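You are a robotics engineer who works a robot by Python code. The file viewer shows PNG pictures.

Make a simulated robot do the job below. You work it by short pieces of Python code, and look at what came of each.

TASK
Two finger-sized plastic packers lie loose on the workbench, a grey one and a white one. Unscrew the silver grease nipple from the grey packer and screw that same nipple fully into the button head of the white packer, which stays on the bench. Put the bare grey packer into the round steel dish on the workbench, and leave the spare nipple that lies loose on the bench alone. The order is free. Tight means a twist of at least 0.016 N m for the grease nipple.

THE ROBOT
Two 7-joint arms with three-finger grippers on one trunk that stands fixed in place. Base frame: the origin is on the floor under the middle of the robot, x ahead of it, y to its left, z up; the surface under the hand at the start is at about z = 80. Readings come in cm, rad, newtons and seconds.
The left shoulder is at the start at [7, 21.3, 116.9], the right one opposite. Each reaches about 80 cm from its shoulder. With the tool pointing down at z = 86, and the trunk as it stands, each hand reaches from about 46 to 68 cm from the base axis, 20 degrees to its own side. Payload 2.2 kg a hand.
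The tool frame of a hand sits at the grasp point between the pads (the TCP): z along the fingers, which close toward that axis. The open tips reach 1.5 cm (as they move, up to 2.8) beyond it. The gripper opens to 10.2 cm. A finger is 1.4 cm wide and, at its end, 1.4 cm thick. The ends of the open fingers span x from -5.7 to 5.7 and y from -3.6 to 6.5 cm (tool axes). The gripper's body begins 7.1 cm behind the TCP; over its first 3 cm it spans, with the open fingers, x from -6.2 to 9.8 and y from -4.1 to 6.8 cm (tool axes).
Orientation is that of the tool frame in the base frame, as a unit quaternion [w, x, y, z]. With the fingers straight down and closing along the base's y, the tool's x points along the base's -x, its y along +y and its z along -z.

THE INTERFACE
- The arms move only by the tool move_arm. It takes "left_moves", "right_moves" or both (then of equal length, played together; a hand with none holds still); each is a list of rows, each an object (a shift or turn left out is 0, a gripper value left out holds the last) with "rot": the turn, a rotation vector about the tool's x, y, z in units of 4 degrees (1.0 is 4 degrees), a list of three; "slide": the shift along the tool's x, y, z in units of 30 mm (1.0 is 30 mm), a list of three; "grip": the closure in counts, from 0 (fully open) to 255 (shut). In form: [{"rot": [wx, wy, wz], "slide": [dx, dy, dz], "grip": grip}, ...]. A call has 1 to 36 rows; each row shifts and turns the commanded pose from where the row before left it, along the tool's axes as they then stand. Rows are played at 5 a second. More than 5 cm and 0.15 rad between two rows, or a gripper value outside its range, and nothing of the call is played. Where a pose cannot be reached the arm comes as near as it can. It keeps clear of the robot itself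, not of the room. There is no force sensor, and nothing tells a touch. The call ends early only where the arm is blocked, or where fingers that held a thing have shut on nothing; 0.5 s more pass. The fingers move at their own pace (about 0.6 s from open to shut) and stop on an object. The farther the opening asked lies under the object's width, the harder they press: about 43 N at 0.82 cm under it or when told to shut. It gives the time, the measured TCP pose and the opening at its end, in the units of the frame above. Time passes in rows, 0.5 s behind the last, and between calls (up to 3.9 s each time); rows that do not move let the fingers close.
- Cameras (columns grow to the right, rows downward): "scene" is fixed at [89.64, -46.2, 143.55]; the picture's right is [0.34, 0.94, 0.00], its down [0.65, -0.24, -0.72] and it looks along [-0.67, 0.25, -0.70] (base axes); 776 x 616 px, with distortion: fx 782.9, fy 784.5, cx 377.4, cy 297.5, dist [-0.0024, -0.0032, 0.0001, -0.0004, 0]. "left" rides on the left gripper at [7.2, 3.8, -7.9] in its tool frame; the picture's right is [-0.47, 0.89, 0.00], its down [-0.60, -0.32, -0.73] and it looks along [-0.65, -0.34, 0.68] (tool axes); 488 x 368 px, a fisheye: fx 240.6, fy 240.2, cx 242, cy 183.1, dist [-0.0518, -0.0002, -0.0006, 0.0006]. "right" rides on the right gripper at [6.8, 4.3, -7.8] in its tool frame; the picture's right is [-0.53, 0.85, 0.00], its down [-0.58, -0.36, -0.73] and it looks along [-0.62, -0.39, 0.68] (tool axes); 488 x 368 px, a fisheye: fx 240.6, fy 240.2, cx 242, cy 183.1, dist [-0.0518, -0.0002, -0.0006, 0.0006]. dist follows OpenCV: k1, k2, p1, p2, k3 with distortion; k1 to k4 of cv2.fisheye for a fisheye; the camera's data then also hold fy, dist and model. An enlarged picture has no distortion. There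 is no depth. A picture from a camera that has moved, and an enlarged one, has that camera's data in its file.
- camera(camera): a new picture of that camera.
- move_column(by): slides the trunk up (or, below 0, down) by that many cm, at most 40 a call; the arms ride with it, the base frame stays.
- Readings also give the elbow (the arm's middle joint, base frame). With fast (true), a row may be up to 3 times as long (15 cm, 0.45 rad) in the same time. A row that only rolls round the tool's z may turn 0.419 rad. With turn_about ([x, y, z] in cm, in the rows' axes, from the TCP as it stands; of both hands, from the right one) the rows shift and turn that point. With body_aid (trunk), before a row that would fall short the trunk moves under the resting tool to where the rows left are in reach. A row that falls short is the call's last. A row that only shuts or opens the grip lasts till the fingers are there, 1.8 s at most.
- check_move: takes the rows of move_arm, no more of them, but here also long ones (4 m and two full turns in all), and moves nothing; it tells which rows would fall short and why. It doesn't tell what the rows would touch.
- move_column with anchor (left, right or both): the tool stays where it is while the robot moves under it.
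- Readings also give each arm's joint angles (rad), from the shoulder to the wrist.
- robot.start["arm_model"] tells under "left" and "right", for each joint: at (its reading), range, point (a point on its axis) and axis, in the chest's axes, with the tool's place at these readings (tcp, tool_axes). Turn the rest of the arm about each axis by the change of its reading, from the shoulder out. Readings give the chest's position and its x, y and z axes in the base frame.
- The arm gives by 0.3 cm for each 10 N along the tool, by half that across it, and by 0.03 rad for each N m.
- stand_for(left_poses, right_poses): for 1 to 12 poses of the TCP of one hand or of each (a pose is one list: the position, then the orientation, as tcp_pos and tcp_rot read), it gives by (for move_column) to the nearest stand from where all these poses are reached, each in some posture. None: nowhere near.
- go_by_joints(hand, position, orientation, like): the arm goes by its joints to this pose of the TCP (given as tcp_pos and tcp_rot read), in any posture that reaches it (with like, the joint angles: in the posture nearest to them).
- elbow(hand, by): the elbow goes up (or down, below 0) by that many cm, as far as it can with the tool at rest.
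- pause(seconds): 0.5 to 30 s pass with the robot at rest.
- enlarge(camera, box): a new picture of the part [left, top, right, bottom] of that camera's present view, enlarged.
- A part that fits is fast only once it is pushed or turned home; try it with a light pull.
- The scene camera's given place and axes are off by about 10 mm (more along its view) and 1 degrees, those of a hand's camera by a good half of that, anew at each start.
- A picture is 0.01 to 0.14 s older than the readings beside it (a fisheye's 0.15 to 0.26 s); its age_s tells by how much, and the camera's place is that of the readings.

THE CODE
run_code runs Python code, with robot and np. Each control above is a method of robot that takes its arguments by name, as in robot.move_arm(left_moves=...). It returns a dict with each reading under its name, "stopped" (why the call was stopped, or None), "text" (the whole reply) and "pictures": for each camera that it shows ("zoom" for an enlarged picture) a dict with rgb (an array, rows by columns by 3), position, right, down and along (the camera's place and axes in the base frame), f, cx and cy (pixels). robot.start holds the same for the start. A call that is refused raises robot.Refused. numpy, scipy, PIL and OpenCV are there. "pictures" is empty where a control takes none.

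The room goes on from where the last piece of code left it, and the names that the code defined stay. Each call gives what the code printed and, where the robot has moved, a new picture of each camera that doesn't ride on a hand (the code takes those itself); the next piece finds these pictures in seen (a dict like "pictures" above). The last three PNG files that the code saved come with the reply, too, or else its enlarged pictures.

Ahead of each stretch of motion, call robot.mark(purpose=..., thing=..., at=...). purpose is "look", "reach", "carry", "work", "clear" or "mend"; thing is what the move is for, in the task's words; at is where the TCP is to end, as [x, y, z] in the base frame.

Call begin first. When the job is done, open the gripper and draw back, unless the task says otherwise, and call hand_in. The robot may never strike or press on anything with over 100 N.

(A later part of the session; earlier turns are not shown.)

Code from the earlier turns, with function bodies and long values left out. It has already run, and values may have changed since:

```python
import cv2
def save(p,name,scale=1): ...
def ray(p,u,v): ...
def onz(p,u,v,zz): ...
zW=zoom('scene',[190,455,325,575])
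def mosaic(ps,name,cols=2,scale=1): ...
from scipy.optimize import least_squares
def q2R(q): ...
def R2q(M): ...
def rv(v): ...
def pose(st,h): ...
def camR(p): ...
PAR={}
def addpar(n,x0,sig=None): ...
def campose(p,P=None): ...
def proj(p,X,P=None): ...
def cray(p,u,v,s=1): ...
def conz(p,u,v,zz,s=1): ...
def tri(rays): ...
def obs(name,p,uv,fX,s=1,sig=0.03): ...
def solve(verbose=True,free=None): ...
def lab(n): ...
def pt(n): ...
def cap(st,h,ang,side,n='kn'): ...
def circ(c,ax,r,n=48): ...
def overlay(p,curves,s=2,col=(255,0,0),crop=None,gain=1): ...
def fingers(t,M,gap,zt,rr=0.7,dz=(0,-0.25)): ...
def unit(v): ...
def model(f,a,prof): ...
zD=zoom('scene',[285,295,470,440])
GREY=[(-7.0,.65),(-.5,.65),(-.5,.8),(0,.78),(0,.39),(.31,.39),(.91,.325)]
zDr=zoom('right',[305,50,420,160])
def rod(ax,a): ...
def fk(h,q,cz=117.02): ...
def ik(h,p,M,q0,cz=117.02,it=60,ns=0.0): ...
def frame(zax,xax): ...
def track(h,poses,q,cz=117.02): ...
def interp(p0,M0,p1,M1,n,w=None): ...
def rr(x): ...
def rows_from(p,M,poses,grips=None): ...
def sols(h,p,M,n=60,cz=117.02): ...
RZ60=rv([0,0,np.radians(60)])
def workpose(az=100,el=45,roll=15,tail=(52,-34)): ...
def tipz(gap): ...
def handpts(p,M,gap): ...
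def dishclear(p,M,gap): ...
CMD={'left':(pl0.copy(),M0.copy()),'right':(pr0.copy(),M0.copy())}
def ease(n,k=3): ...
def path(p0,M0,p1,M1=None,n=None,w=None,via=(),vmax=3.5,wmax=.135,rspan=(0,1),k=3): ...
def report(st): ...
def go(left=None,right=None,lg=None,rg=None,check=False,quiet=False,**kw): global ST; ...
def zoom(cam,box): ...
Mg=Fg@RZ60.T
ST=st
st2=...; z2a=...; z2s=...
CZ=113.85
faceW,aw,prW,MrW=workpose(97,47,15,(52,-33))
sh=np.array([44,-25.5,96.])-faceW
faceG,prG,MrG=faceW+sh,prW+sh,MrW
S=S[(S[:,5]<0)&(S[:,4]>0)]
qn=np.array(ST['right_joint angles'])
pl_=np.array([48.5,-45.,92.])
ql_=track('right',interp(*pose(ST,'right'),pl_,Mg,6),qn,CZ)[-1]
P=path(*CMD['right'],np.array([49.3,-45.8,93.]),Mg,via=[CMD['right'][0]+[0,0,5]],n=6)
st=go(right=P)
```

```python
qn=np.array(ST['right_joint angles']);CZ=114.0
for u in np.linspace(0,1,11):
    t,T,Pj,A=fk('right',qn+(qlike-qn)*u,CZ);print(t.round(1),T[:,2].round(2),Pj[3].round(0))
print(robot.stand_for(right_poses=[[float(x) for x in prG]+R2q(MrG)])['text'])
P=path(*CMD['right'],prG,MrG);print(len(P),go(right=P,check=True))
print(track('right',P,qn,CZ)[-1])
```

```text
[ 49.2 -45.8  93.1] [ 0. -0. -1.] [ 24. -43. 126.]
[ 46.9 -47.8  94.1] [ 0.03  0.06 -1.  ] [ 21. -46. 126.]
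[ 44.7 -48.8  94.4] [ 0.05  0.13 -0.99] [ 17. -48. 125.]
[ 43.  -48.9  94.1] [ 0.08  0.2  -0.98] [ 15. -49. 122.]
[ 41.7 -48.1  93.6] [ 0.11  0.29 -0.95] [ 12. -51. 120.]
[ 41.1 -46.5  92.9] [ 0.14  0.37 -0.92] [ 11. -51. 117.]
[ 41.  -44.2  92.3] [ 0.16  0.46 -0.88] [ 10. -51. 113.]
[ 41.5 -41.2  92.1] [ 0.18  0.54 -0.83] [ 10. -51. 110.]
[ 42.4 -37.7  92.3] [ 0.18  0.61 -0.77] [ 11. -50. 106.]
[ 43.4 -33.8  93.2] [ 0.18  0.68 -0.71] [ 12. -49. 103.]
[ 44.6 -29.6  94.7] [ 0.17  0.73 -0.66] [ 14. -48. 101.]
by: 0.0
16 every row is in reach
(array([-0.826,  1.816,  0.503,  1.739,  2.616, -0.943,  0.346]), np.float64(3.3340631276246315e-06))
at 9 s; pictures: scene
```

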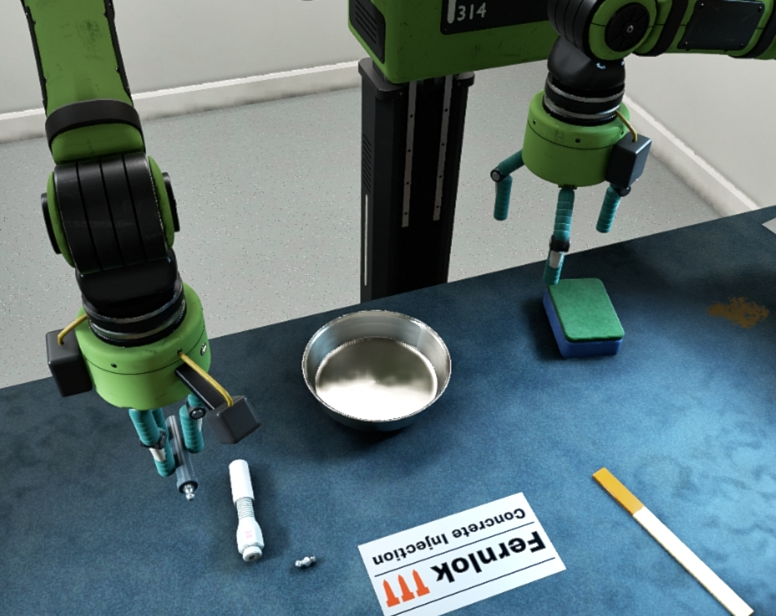

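```python
for cz in (114,108,102):
  for roll in (15,30):
    f_,a_,p_,M_=workpose(97,47,roll,(52,-33))
    S=sols('right',p_,M_,60,cz);S=S[(S[:,5]<0)&(S[:,1]>1.5)]
    print(cz,roll);print(S.round(2)[:6])
```

```text
114 15
[]
114 30
[[ -1.12   2.09   0.33   1.56  -2.8   -0.62  -0.47  22.44 -47.02 118.4 ]
 [ -1.09   2.57  -0.23   1.56  -1.94  -0.98  -0.98  30.38 -38.3  123.12]]
108 15
[[ -0.98   2.57  -0.15   1.36  -2.44  -1.13  -0.48  29.44 -38.13 119.49]
 [ -0.98   2.57  -0.15   1.36  -2.44  -1.13  -0.48  29.44 -38.13 119.49]]
108 30
[[ -1.15   1.85   0.74   1.65   2.74  -0.66   0.19  17.17 -49.78 110.2 ]
 [ -1.04   1.89   0.58   1.65   2.86  -0.64   0.1   17.73 -49.45 111.48]
 [ -0.84   2.11   0.16   1.65  -2.86  -0.64  -0.33  20.73 -46.96 116.51]
 [ -0.84   2.11   0.16   1.65  -2.86  -0.64  -0.33  20.73 -46.96 116.51]]
102 15
[[ -0.98   2.07   0.61   1.4    2.86  -1.07   0.24  21.55 -46.98 108.97]
 [ -0.98   2.07   0.61   1.4    2.86  -1.07   0.24  21.55 -46.98 108.97]
 [ -0.98   2.07   0.61   1.4    2.86  -1.07   0.24  21.55 -46.98 108.97]
 [ -0.98   2.07   0.61   1.4    2.86  -1.07   0.24  21.55 -46.98 108.97]
 [ -0.81   2.36   0.08   1.4   -2.86  -1.07  -0.14  24.6  -42.33 114.92]
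 [ -0.8    2.44  -0.03   1.4   -2.72  -1.1   -0.23  25.59 -40.75 115.96]]
102 30
[[ -1.15   1.77   0.98   1.69   2.49  -0.79   0.49  15.29 -50.41 103.93]
 [ -0.78   1.88   0.48   1.69   2.75  -0.72   0.3   16.11 -49.68 107.56]
 [ -0.71   1.93   0.36   1.69   2.86  -0.7    0.21  16.54 -49.24 108.94]
 [ -0.71   1.93   0.36   1.69   2.86  -0.7    0.21  16.54 -49.23 108.94]
 [ -0.71   1.93   0.36   1.69   2.86  -0.7    0.21  16.54 -49.23 108.94]
 [ -0.61   2.18   0.02   1.69  -2.86  -0.7   -0.22  19.22 -46.04 114.57]]
at 9 s; pictures: none, as the robot has not moved
```

```python
done=False
for dp in ([0,0,0],[2,-3,1.5]):
    for like in ([0.45,1.28,-0.42,1.74,2.08,-1.28,0.71],[0.32,0.85,0.13,1.74,1.71,-1.72,0.86],[0.7,1.38,-0.76,1.74,2.2,-1.17,0.63]):
        tgt=prG+dp;ql,e=ik('right',tgt,MrG,like,CZ)
        try:
            st3=robot.go_by_joints(hand='right',position=[round(float(x),2) for x in tgt],orientation=R2q(MrG),like=[float(x) for x in ql])
            done=True;break
        except robot.Refused as ex: print(dp,ql.round(2),ex)
    if done: break
if done:
    CMD['right']=(tgt.copy(),MrG.copy());ST=st3;report(st3)
    z3a=zoom('right',[170,20,330,220]);save(z3a,'a.png',2)
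```

```text
[0, 0, 0] [ 0.44  1.29 -0.41  1.74  2.09 -1.27  0.7 ] it found no way there; nothing moved
[0, 0, 0] [ 0.32  0.85  0.13  1.74  1.7  -1.72  0.86] it found no way there; nothing moved
left [40.64 -7.68 97.15] err [-0.03 -0.04  0.02] rot err [0. 0. 0.] gap 9.99 q [1.55, 0.04, -1.398, 1.597, -1.587, 1.744, -1.588]
right [ 44.52 -29.56  94.63] err [-0.069  0.014  0.125] rot err [ 0.002 -0.003 -0.003] gap 0.88 q [0.665, 1.379, -0.705, 1.744, 2.197, -1.18, 0.644]
t 13.1 stopped None chest [0.0, -0.05, 113.89]
at 13 s; pictures: scene, a.png
```

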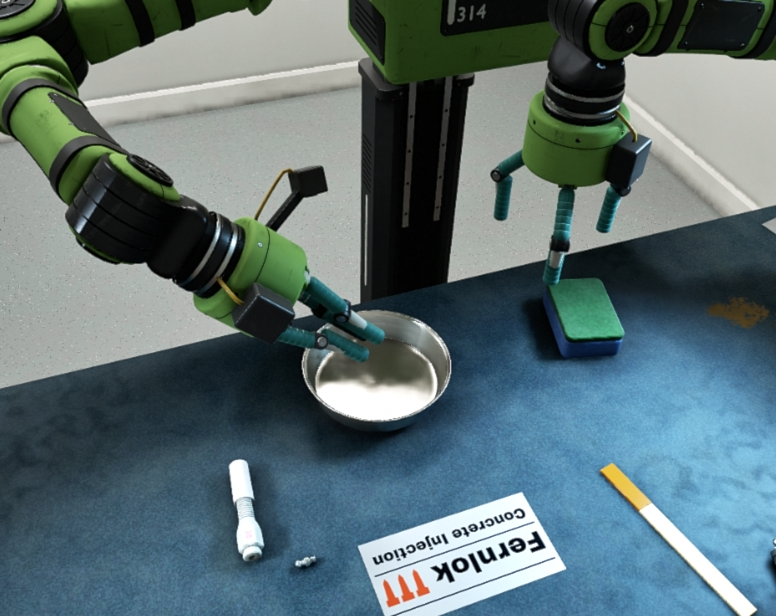

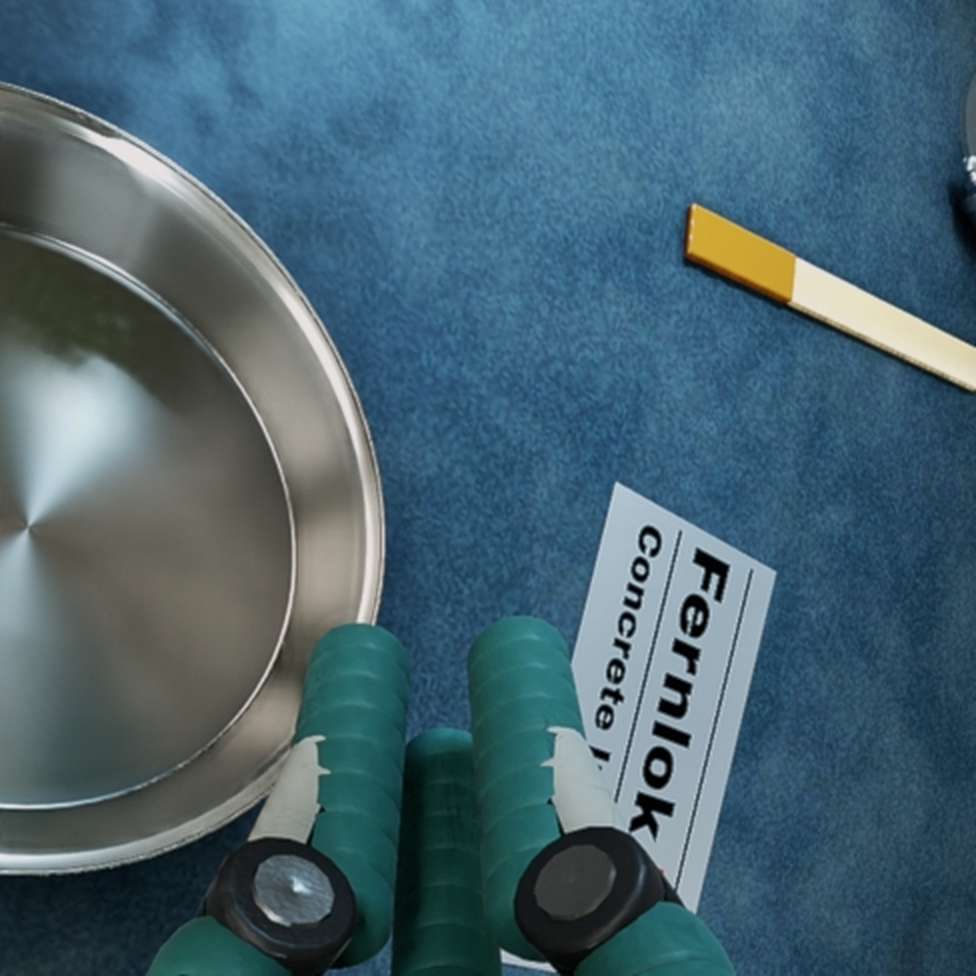

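```python
print(st3['text'])
cl=robot.camera(camera='left')['pictures']['left'];cr=robot.camera(camera='right')['pictures']['right']
save(cl,'a.png',2);save(cr,'b.png',2)
z3s=zoom('scene',[640,490,776,600]);save(z3s,'c.png')
```

```text
t: 13.1
left_tcp_pos: [40.64, -7.68, 97.15]
left_tcp_rot: [0.0, 0.0, 1.0, 0.0]
left_finger_gap: 9.99
left_joint angles: [1.55, 0.04, -1.398, 1.597, -1.587, 1.744, -1.588]
left_elbow: [37.36, 19.95, 114.14]
right_tcp_pos: [44.52, -29.56, 94.63]
right_tcp_rot: [-0.01, 0.233, 0.88, 0.414]
right_finger_gap: 0.88
right_joint angles: [0.665, 1.379, -0.705, 1.744, 2.197, -1.18, 0.644]
right_elbow: [13.37, -50.36, 109.36]
trunk travel left (down, up): [-67.6, 26.4]
chest position: [0.0, -0.05, 113.89]
chest axes: [[1.0, 0.0, 0.0], [0.0, 1.0, 0.0], [0.0, 0.0, 1.0]]
at 13 s; pictures: a.png, b.png, c.png
```

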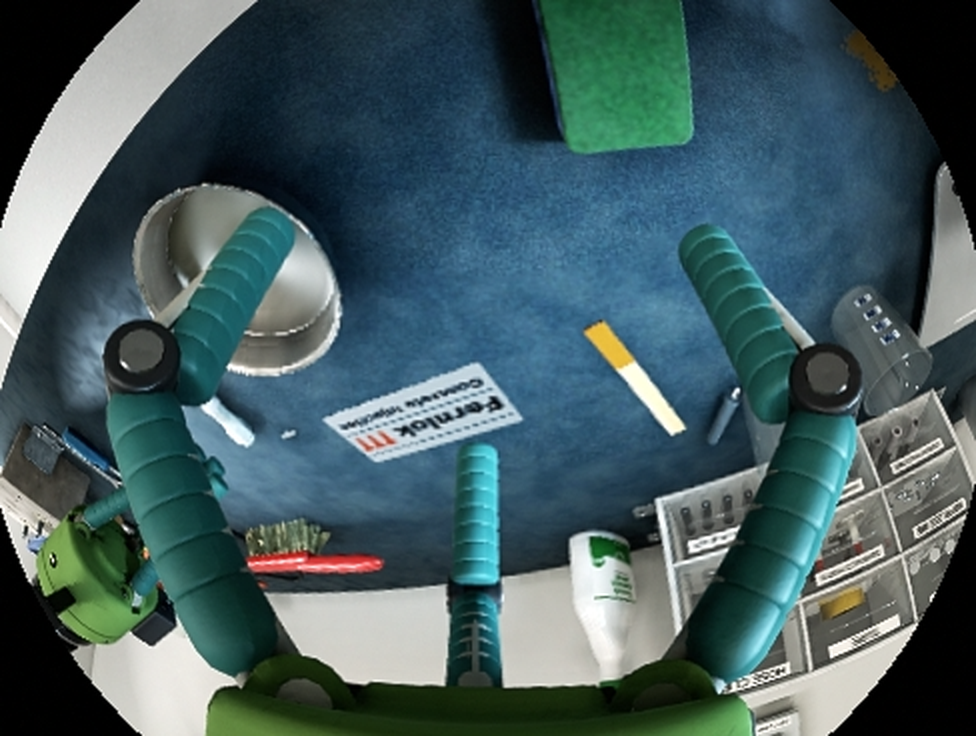

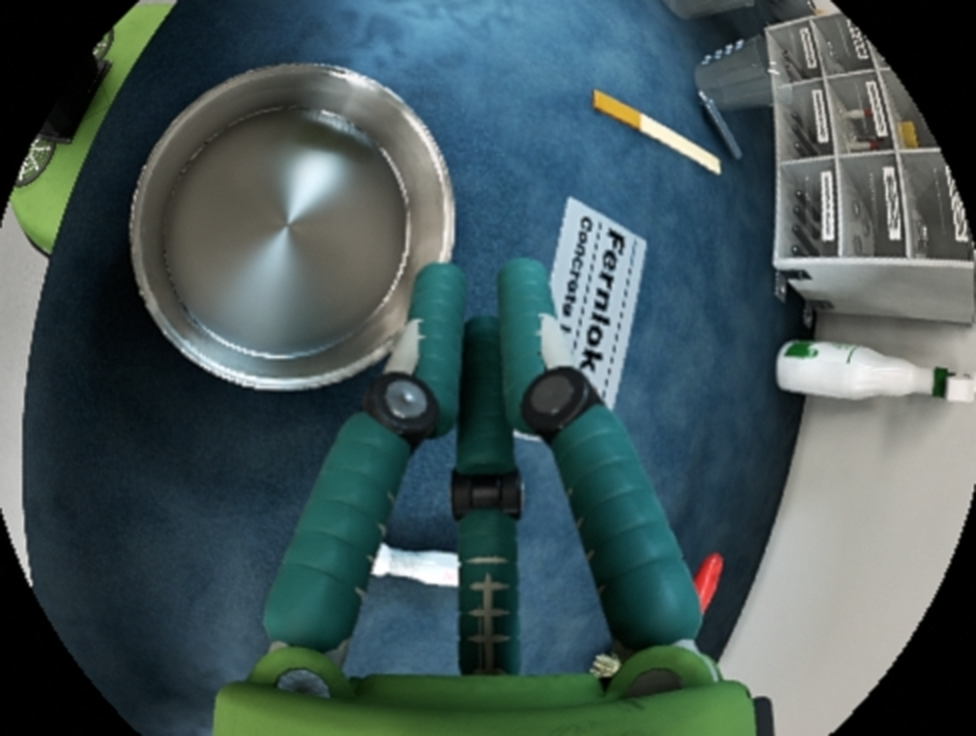

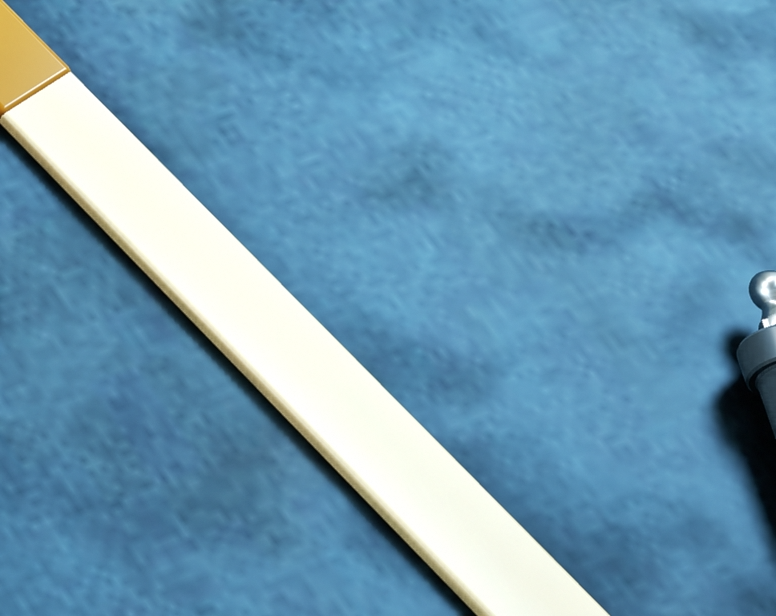

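```python
z3l=zoom('left',[320,165,410,255]);z3r=zoom('right',[325,5,425,105]);z3r2=zoom('right',[290,0,488,170])
save(z3l,'a.png',2);save(z3r,'b.png',2);save(z3r2,'c.png',2)
```

```text
at 13 s; pictures: a.png, b.png, c.png
```

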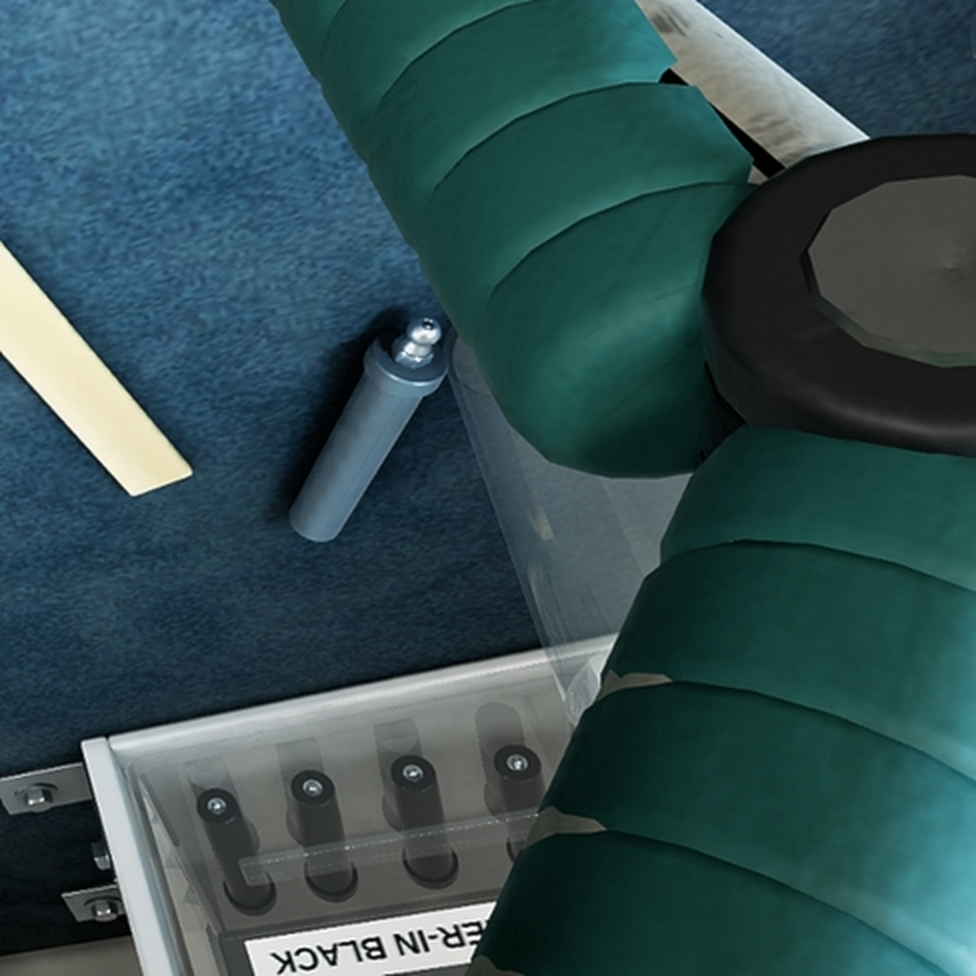

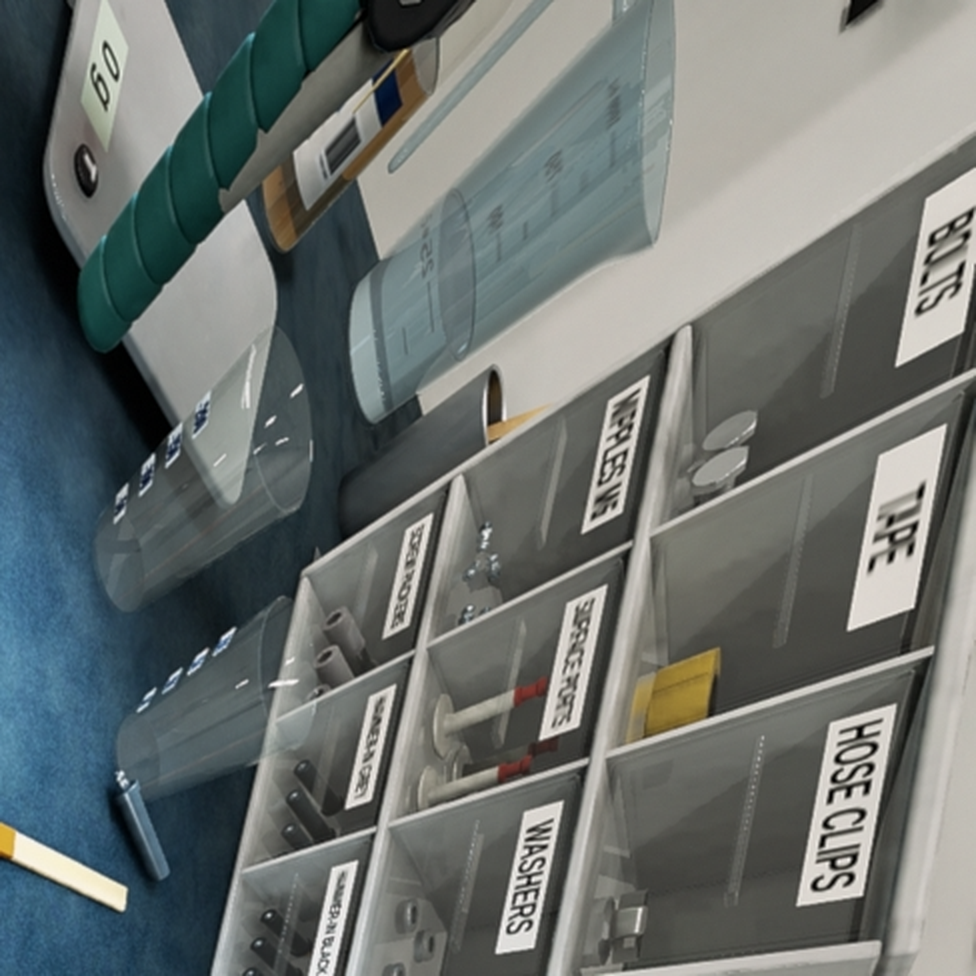

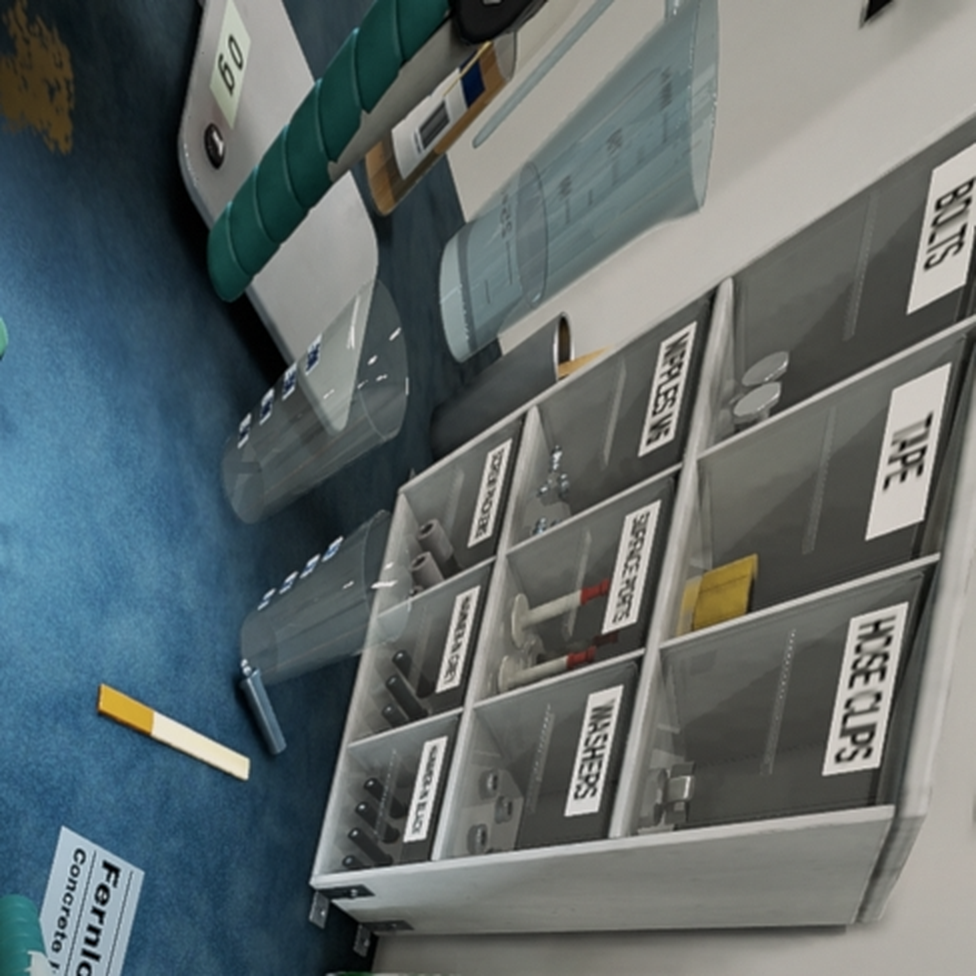

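```python
zb=PAR['zb'][0]
print('ball',tri([cray(z3l,425,333,2),cray(z3s,769,291),cray(z3r,122,777,2)]))
print('face',conz(z3l,410,355,zb+.8,2),'tail',conz(z3l,315,519,zb+.65,2),conz(z3r,160,870,zb+.65,2))
print('cup base',[conz(z3r,u,v,zb,2).round(1) for u,v in [(117,745),(150,800),(128,718),(128,780)]])
print('cup2 base',[conz(z3r,u,v,zb,2).round(1) for u,v in [(94,545),(128,612),(103,517)]])
print('box corner',tri([cray(z3l,84,742,2),cray(z3r2,311,886,2)]),conz(z3r2,399,489,zb,2))
o,d=cray(z3r2,893,808,2);bx=conz(z3r2,311,886,zb,2);print('box top',o+d*(bx[0]-o[0])/d[0])
print('stick end',conz(z3l,163,484,zb+.2,2))
z3c=zoom('right',[338,12,400,72]);save(z3c,'a.png',2)
z3d=zoom('left',[360,190,420,250]);save(z3d,'b.png',2)
```

```text
ball (array([68.77 ,  2.119, 80.875]), array([0.112, 0.128, 0.153]))
face [69.875  1.799 80.725] tail [76.168 -0.911 80.575] [75.462 -0.535 80.575]
cup base [array([68.6,  5. , 79.9]), array([73.4,  4. , 79.9]), array([69. ,  7.3, 79.9]), array([70.5,  3.7, 79.9])]
cup2 base [array([62.2, 14.2, 79.9]), array([66.6, 13.2, 79.9]), array([62.3, 16.3, 79.9])]
box corner (array([86.747, -8.87 , 80.111]), array([0.111, 0.111])) [86.383 33.019 79.925]
box top [ 86.869  -8.08  105.914]
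stick end [73.534 -4.057 80.125]
at 13 s; pictures: a.png, b.png
```

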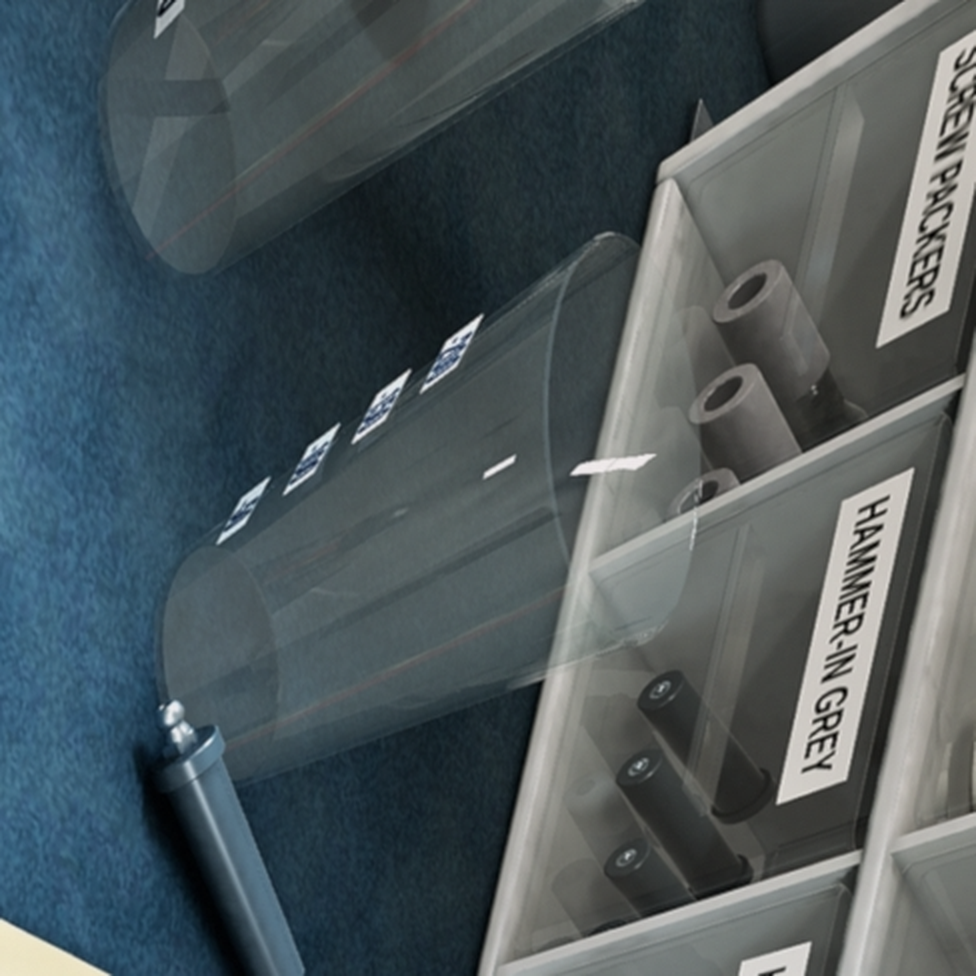

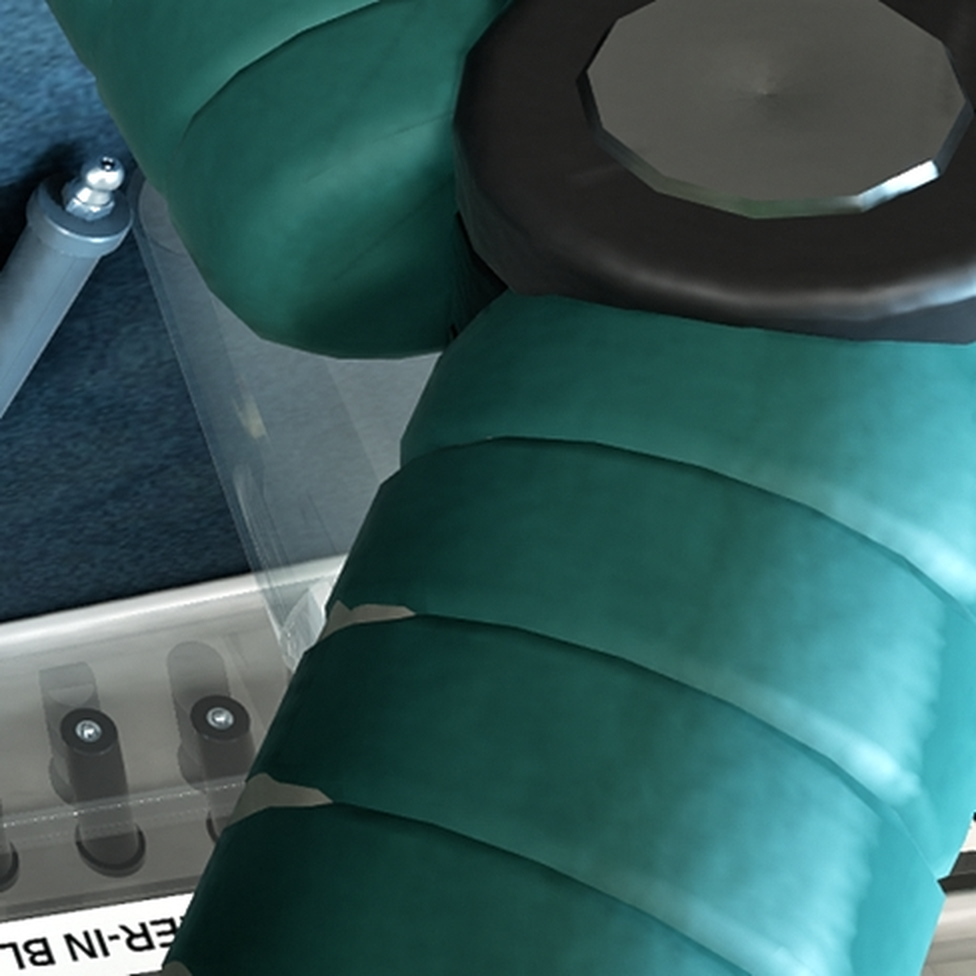

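```python
zD2=zoom('scene',[285,295,470,440]);zW2=zoom('scene',[190,455,325,575])
def edgecmp(a,b):
    ga_=cv2.cvtColor(a['rgb'],cv2.COLOR_RGB2GRAY);gb_=cv2.cvtColor(b['rgb'],cv2.COLOR_RGB2GRAY);return np.stack([ga_,gb_,gb_],-1)
mosaic([edgecmp(zD,zD2),edgecmp(zW,zW2)],'a.png')
t2,M2=pose(st2,'right')
b,e=tri([cray(z2a,619,376,2),cray(z2s,613,821,1.5)]);f,e2=tri([cray(z2a,569,454,2),cray(z2s,600,750,1.5)])
print(b,e,f,e2,'in rod frame',(b-t2)@M2@RZ60,(f-t2)@M2@RZ60)
def capfit(p,uv,s,st,h,ang,side):
    t,M=pose(st,h);a=np.radians(ang);er=M@np.array([np.cos(a),np.sin(a),0]);et=M@np.array([-np.sin(a),np.cos(a),0])
    o,d=cray(p,*uv,s);X=o+d*(side*PAR['kn'][1]-(o-t)@et)/(d@et);return np.array([(X-t)@er,(X-t)@M[:,2]])
print(capfit(z2a,(254,868),2,st2,'right',-30,1),capfit(z2a,(612,859),2,st2,'right',90,-1))
print(capfit(z3a,(295,886),2,st3,'right',-30,1),capfit(z3a,(574,877),2,st3,'right',90,-1))
cv=model(f,unit(b-f),GREY)+fingers(t2,M2,1.87,2.75,dz=(0,-.25,-2,-4.5))
save(overlay(z2a,cv,3),'b.png');save(overlay(z2s,cv),'c.png')
```

```text
[ 55.105 -45.88   80.72 ] [0.016 0.016] [ 54.179 -45.871  80.66 ] [0.012 0.012] in rod frame [ 4.882 -0.434  2.175] [ 3.956 -0.443  2.233]
[ 2.358 -2.206] [ 2.411 -2.246]
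[ 1.897 -2.168] [ 2.028 -2.205]
at 13 s; pictures: a.png, b.png, c.png
```

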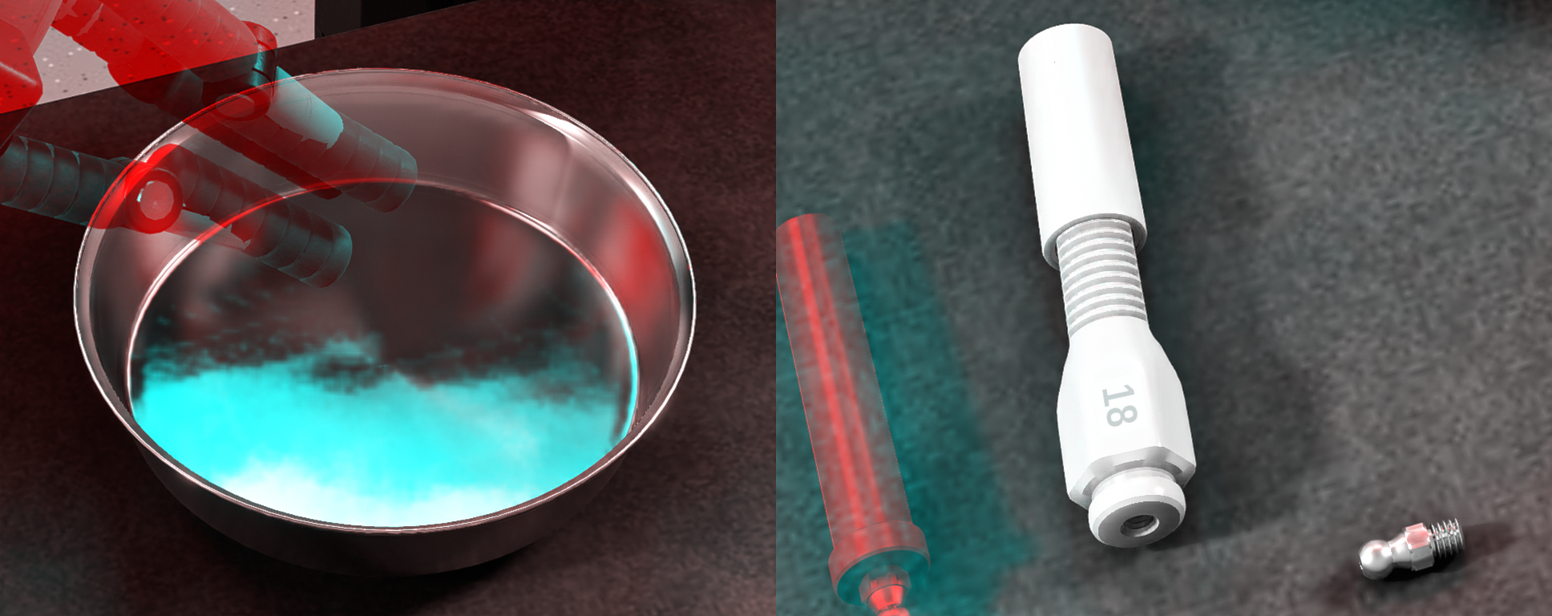

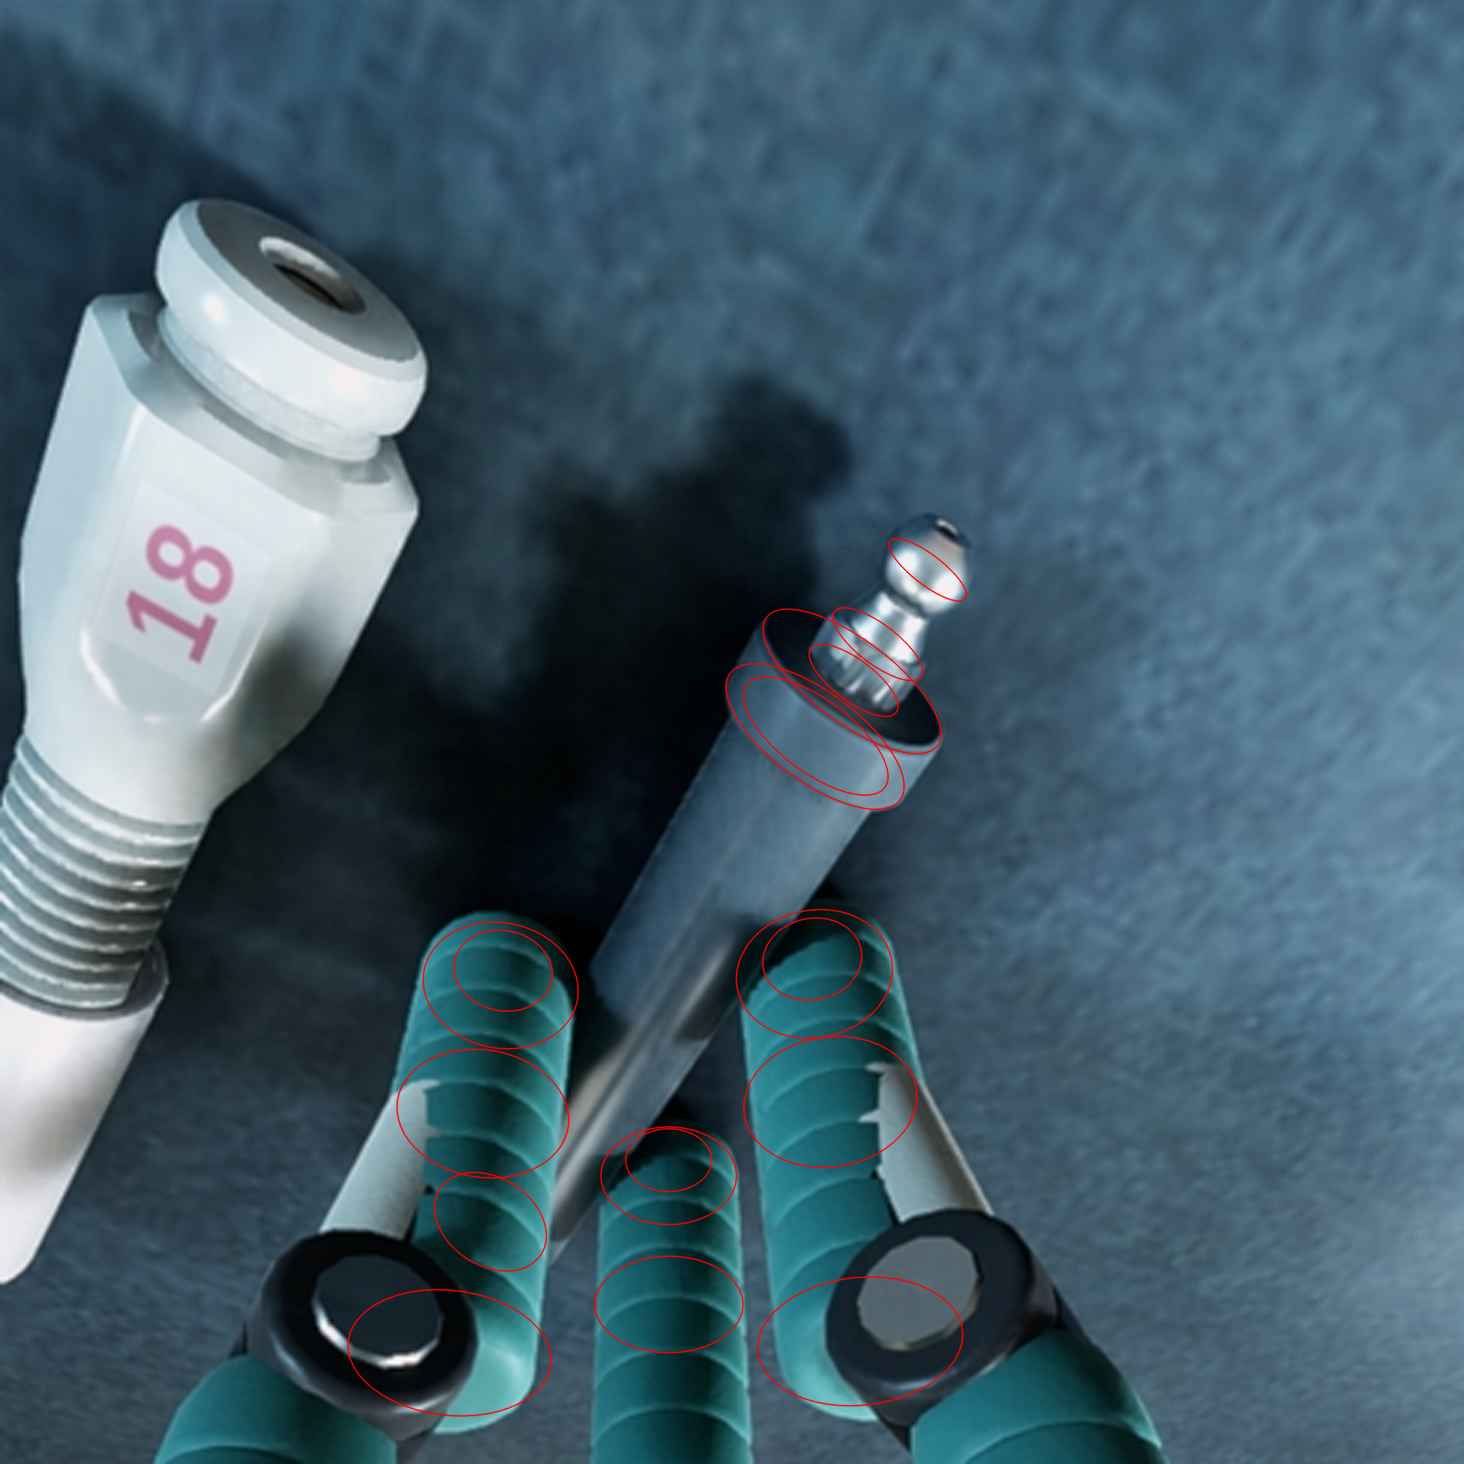

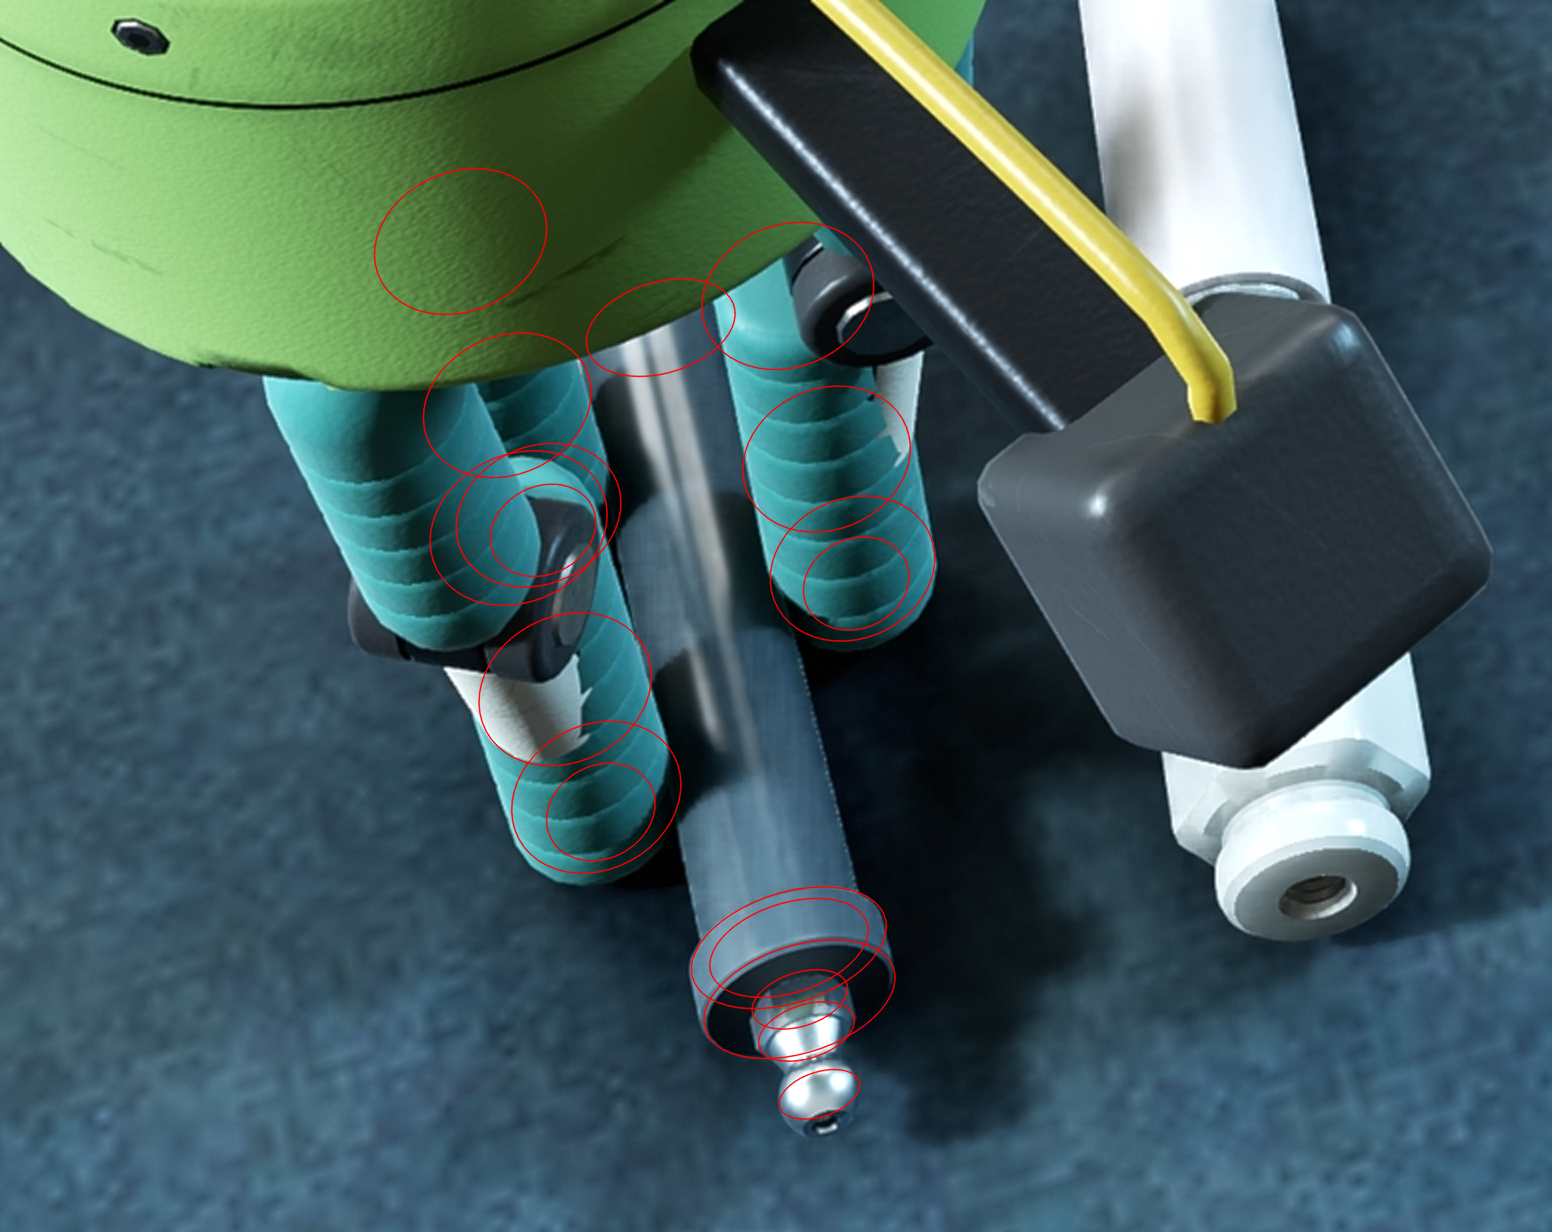

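```python
import os;print(sorted(os.listdir('.')))
# cup fit from the right camera (base on the bench, rim above the same centre)
base=[cray(z3c,u,v,2) for u,v in [(160,650),(172,583),(222,546),(262,590),(280,680),(240,782)]]
rim=[cray(z3c,u,v,2) for u,v in [(610,232),(563,290),(547,400),(565,545),(645,640),(700,480)]]
def rr(x):
    return [np.linalg.norm((o+d*(zb+.05-o[2])/d[2])[:2]-x[:2])-x[2] for o,d in base]+[np.linalg.norm((o+d*(x[4]-o[2])/d[2])[:2]-x[:2])-x[3] for o,d in rim]
r=least_squares(rr,[71,6.3,2.8,3.7,89]);print(r.x,np.round(r.fun,2));CUP=r.x
print('label B,C seen by right',conz(z3a,617,482,zb,2),PAR['LB'],conz(z3a,776,572,zb,2),PAR['LC'])
print('dish centre',tri([cray(z3a,29,528,2),cray(zD,384,367),cray(zDr,941-776,290)]))
zLl3=zoom('left',[155,150,350,240]);save(zLl3,'a.png',3)
zSs3=zoom('scene',[570,455,776,616]);save(zSs3,'b.png')
zLr3=zoom('right',[270,35,390,160]);save(zLr3,'c.png',2)
```

```text
['.link', '.mark', '.new', '.shown', 'a.png', 'b.png', 'c.png', 'l.png', 'now.json', 'pics', 'printed.txt', 'r.png']
[71.105  5.717  2.775  3.719 88.394] [ 0.03 -0.06  0.03  0.05 -0.06  0.02  0.03 -0.   -0.03 -0.01  0.05 -0.04]
label B,C seen by right [ 56.271 -16.247  79.925] [ 56.276 -16.49 ] [ 64.325 -16.2    79.925] [ 64.418 -16.43 ]
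dish centre (array([ 40.013, -24.895,  81.008]), array([0.057, 0.036, 0.021]))
at 13 s; pictures: a.png, b.png, c.png
```

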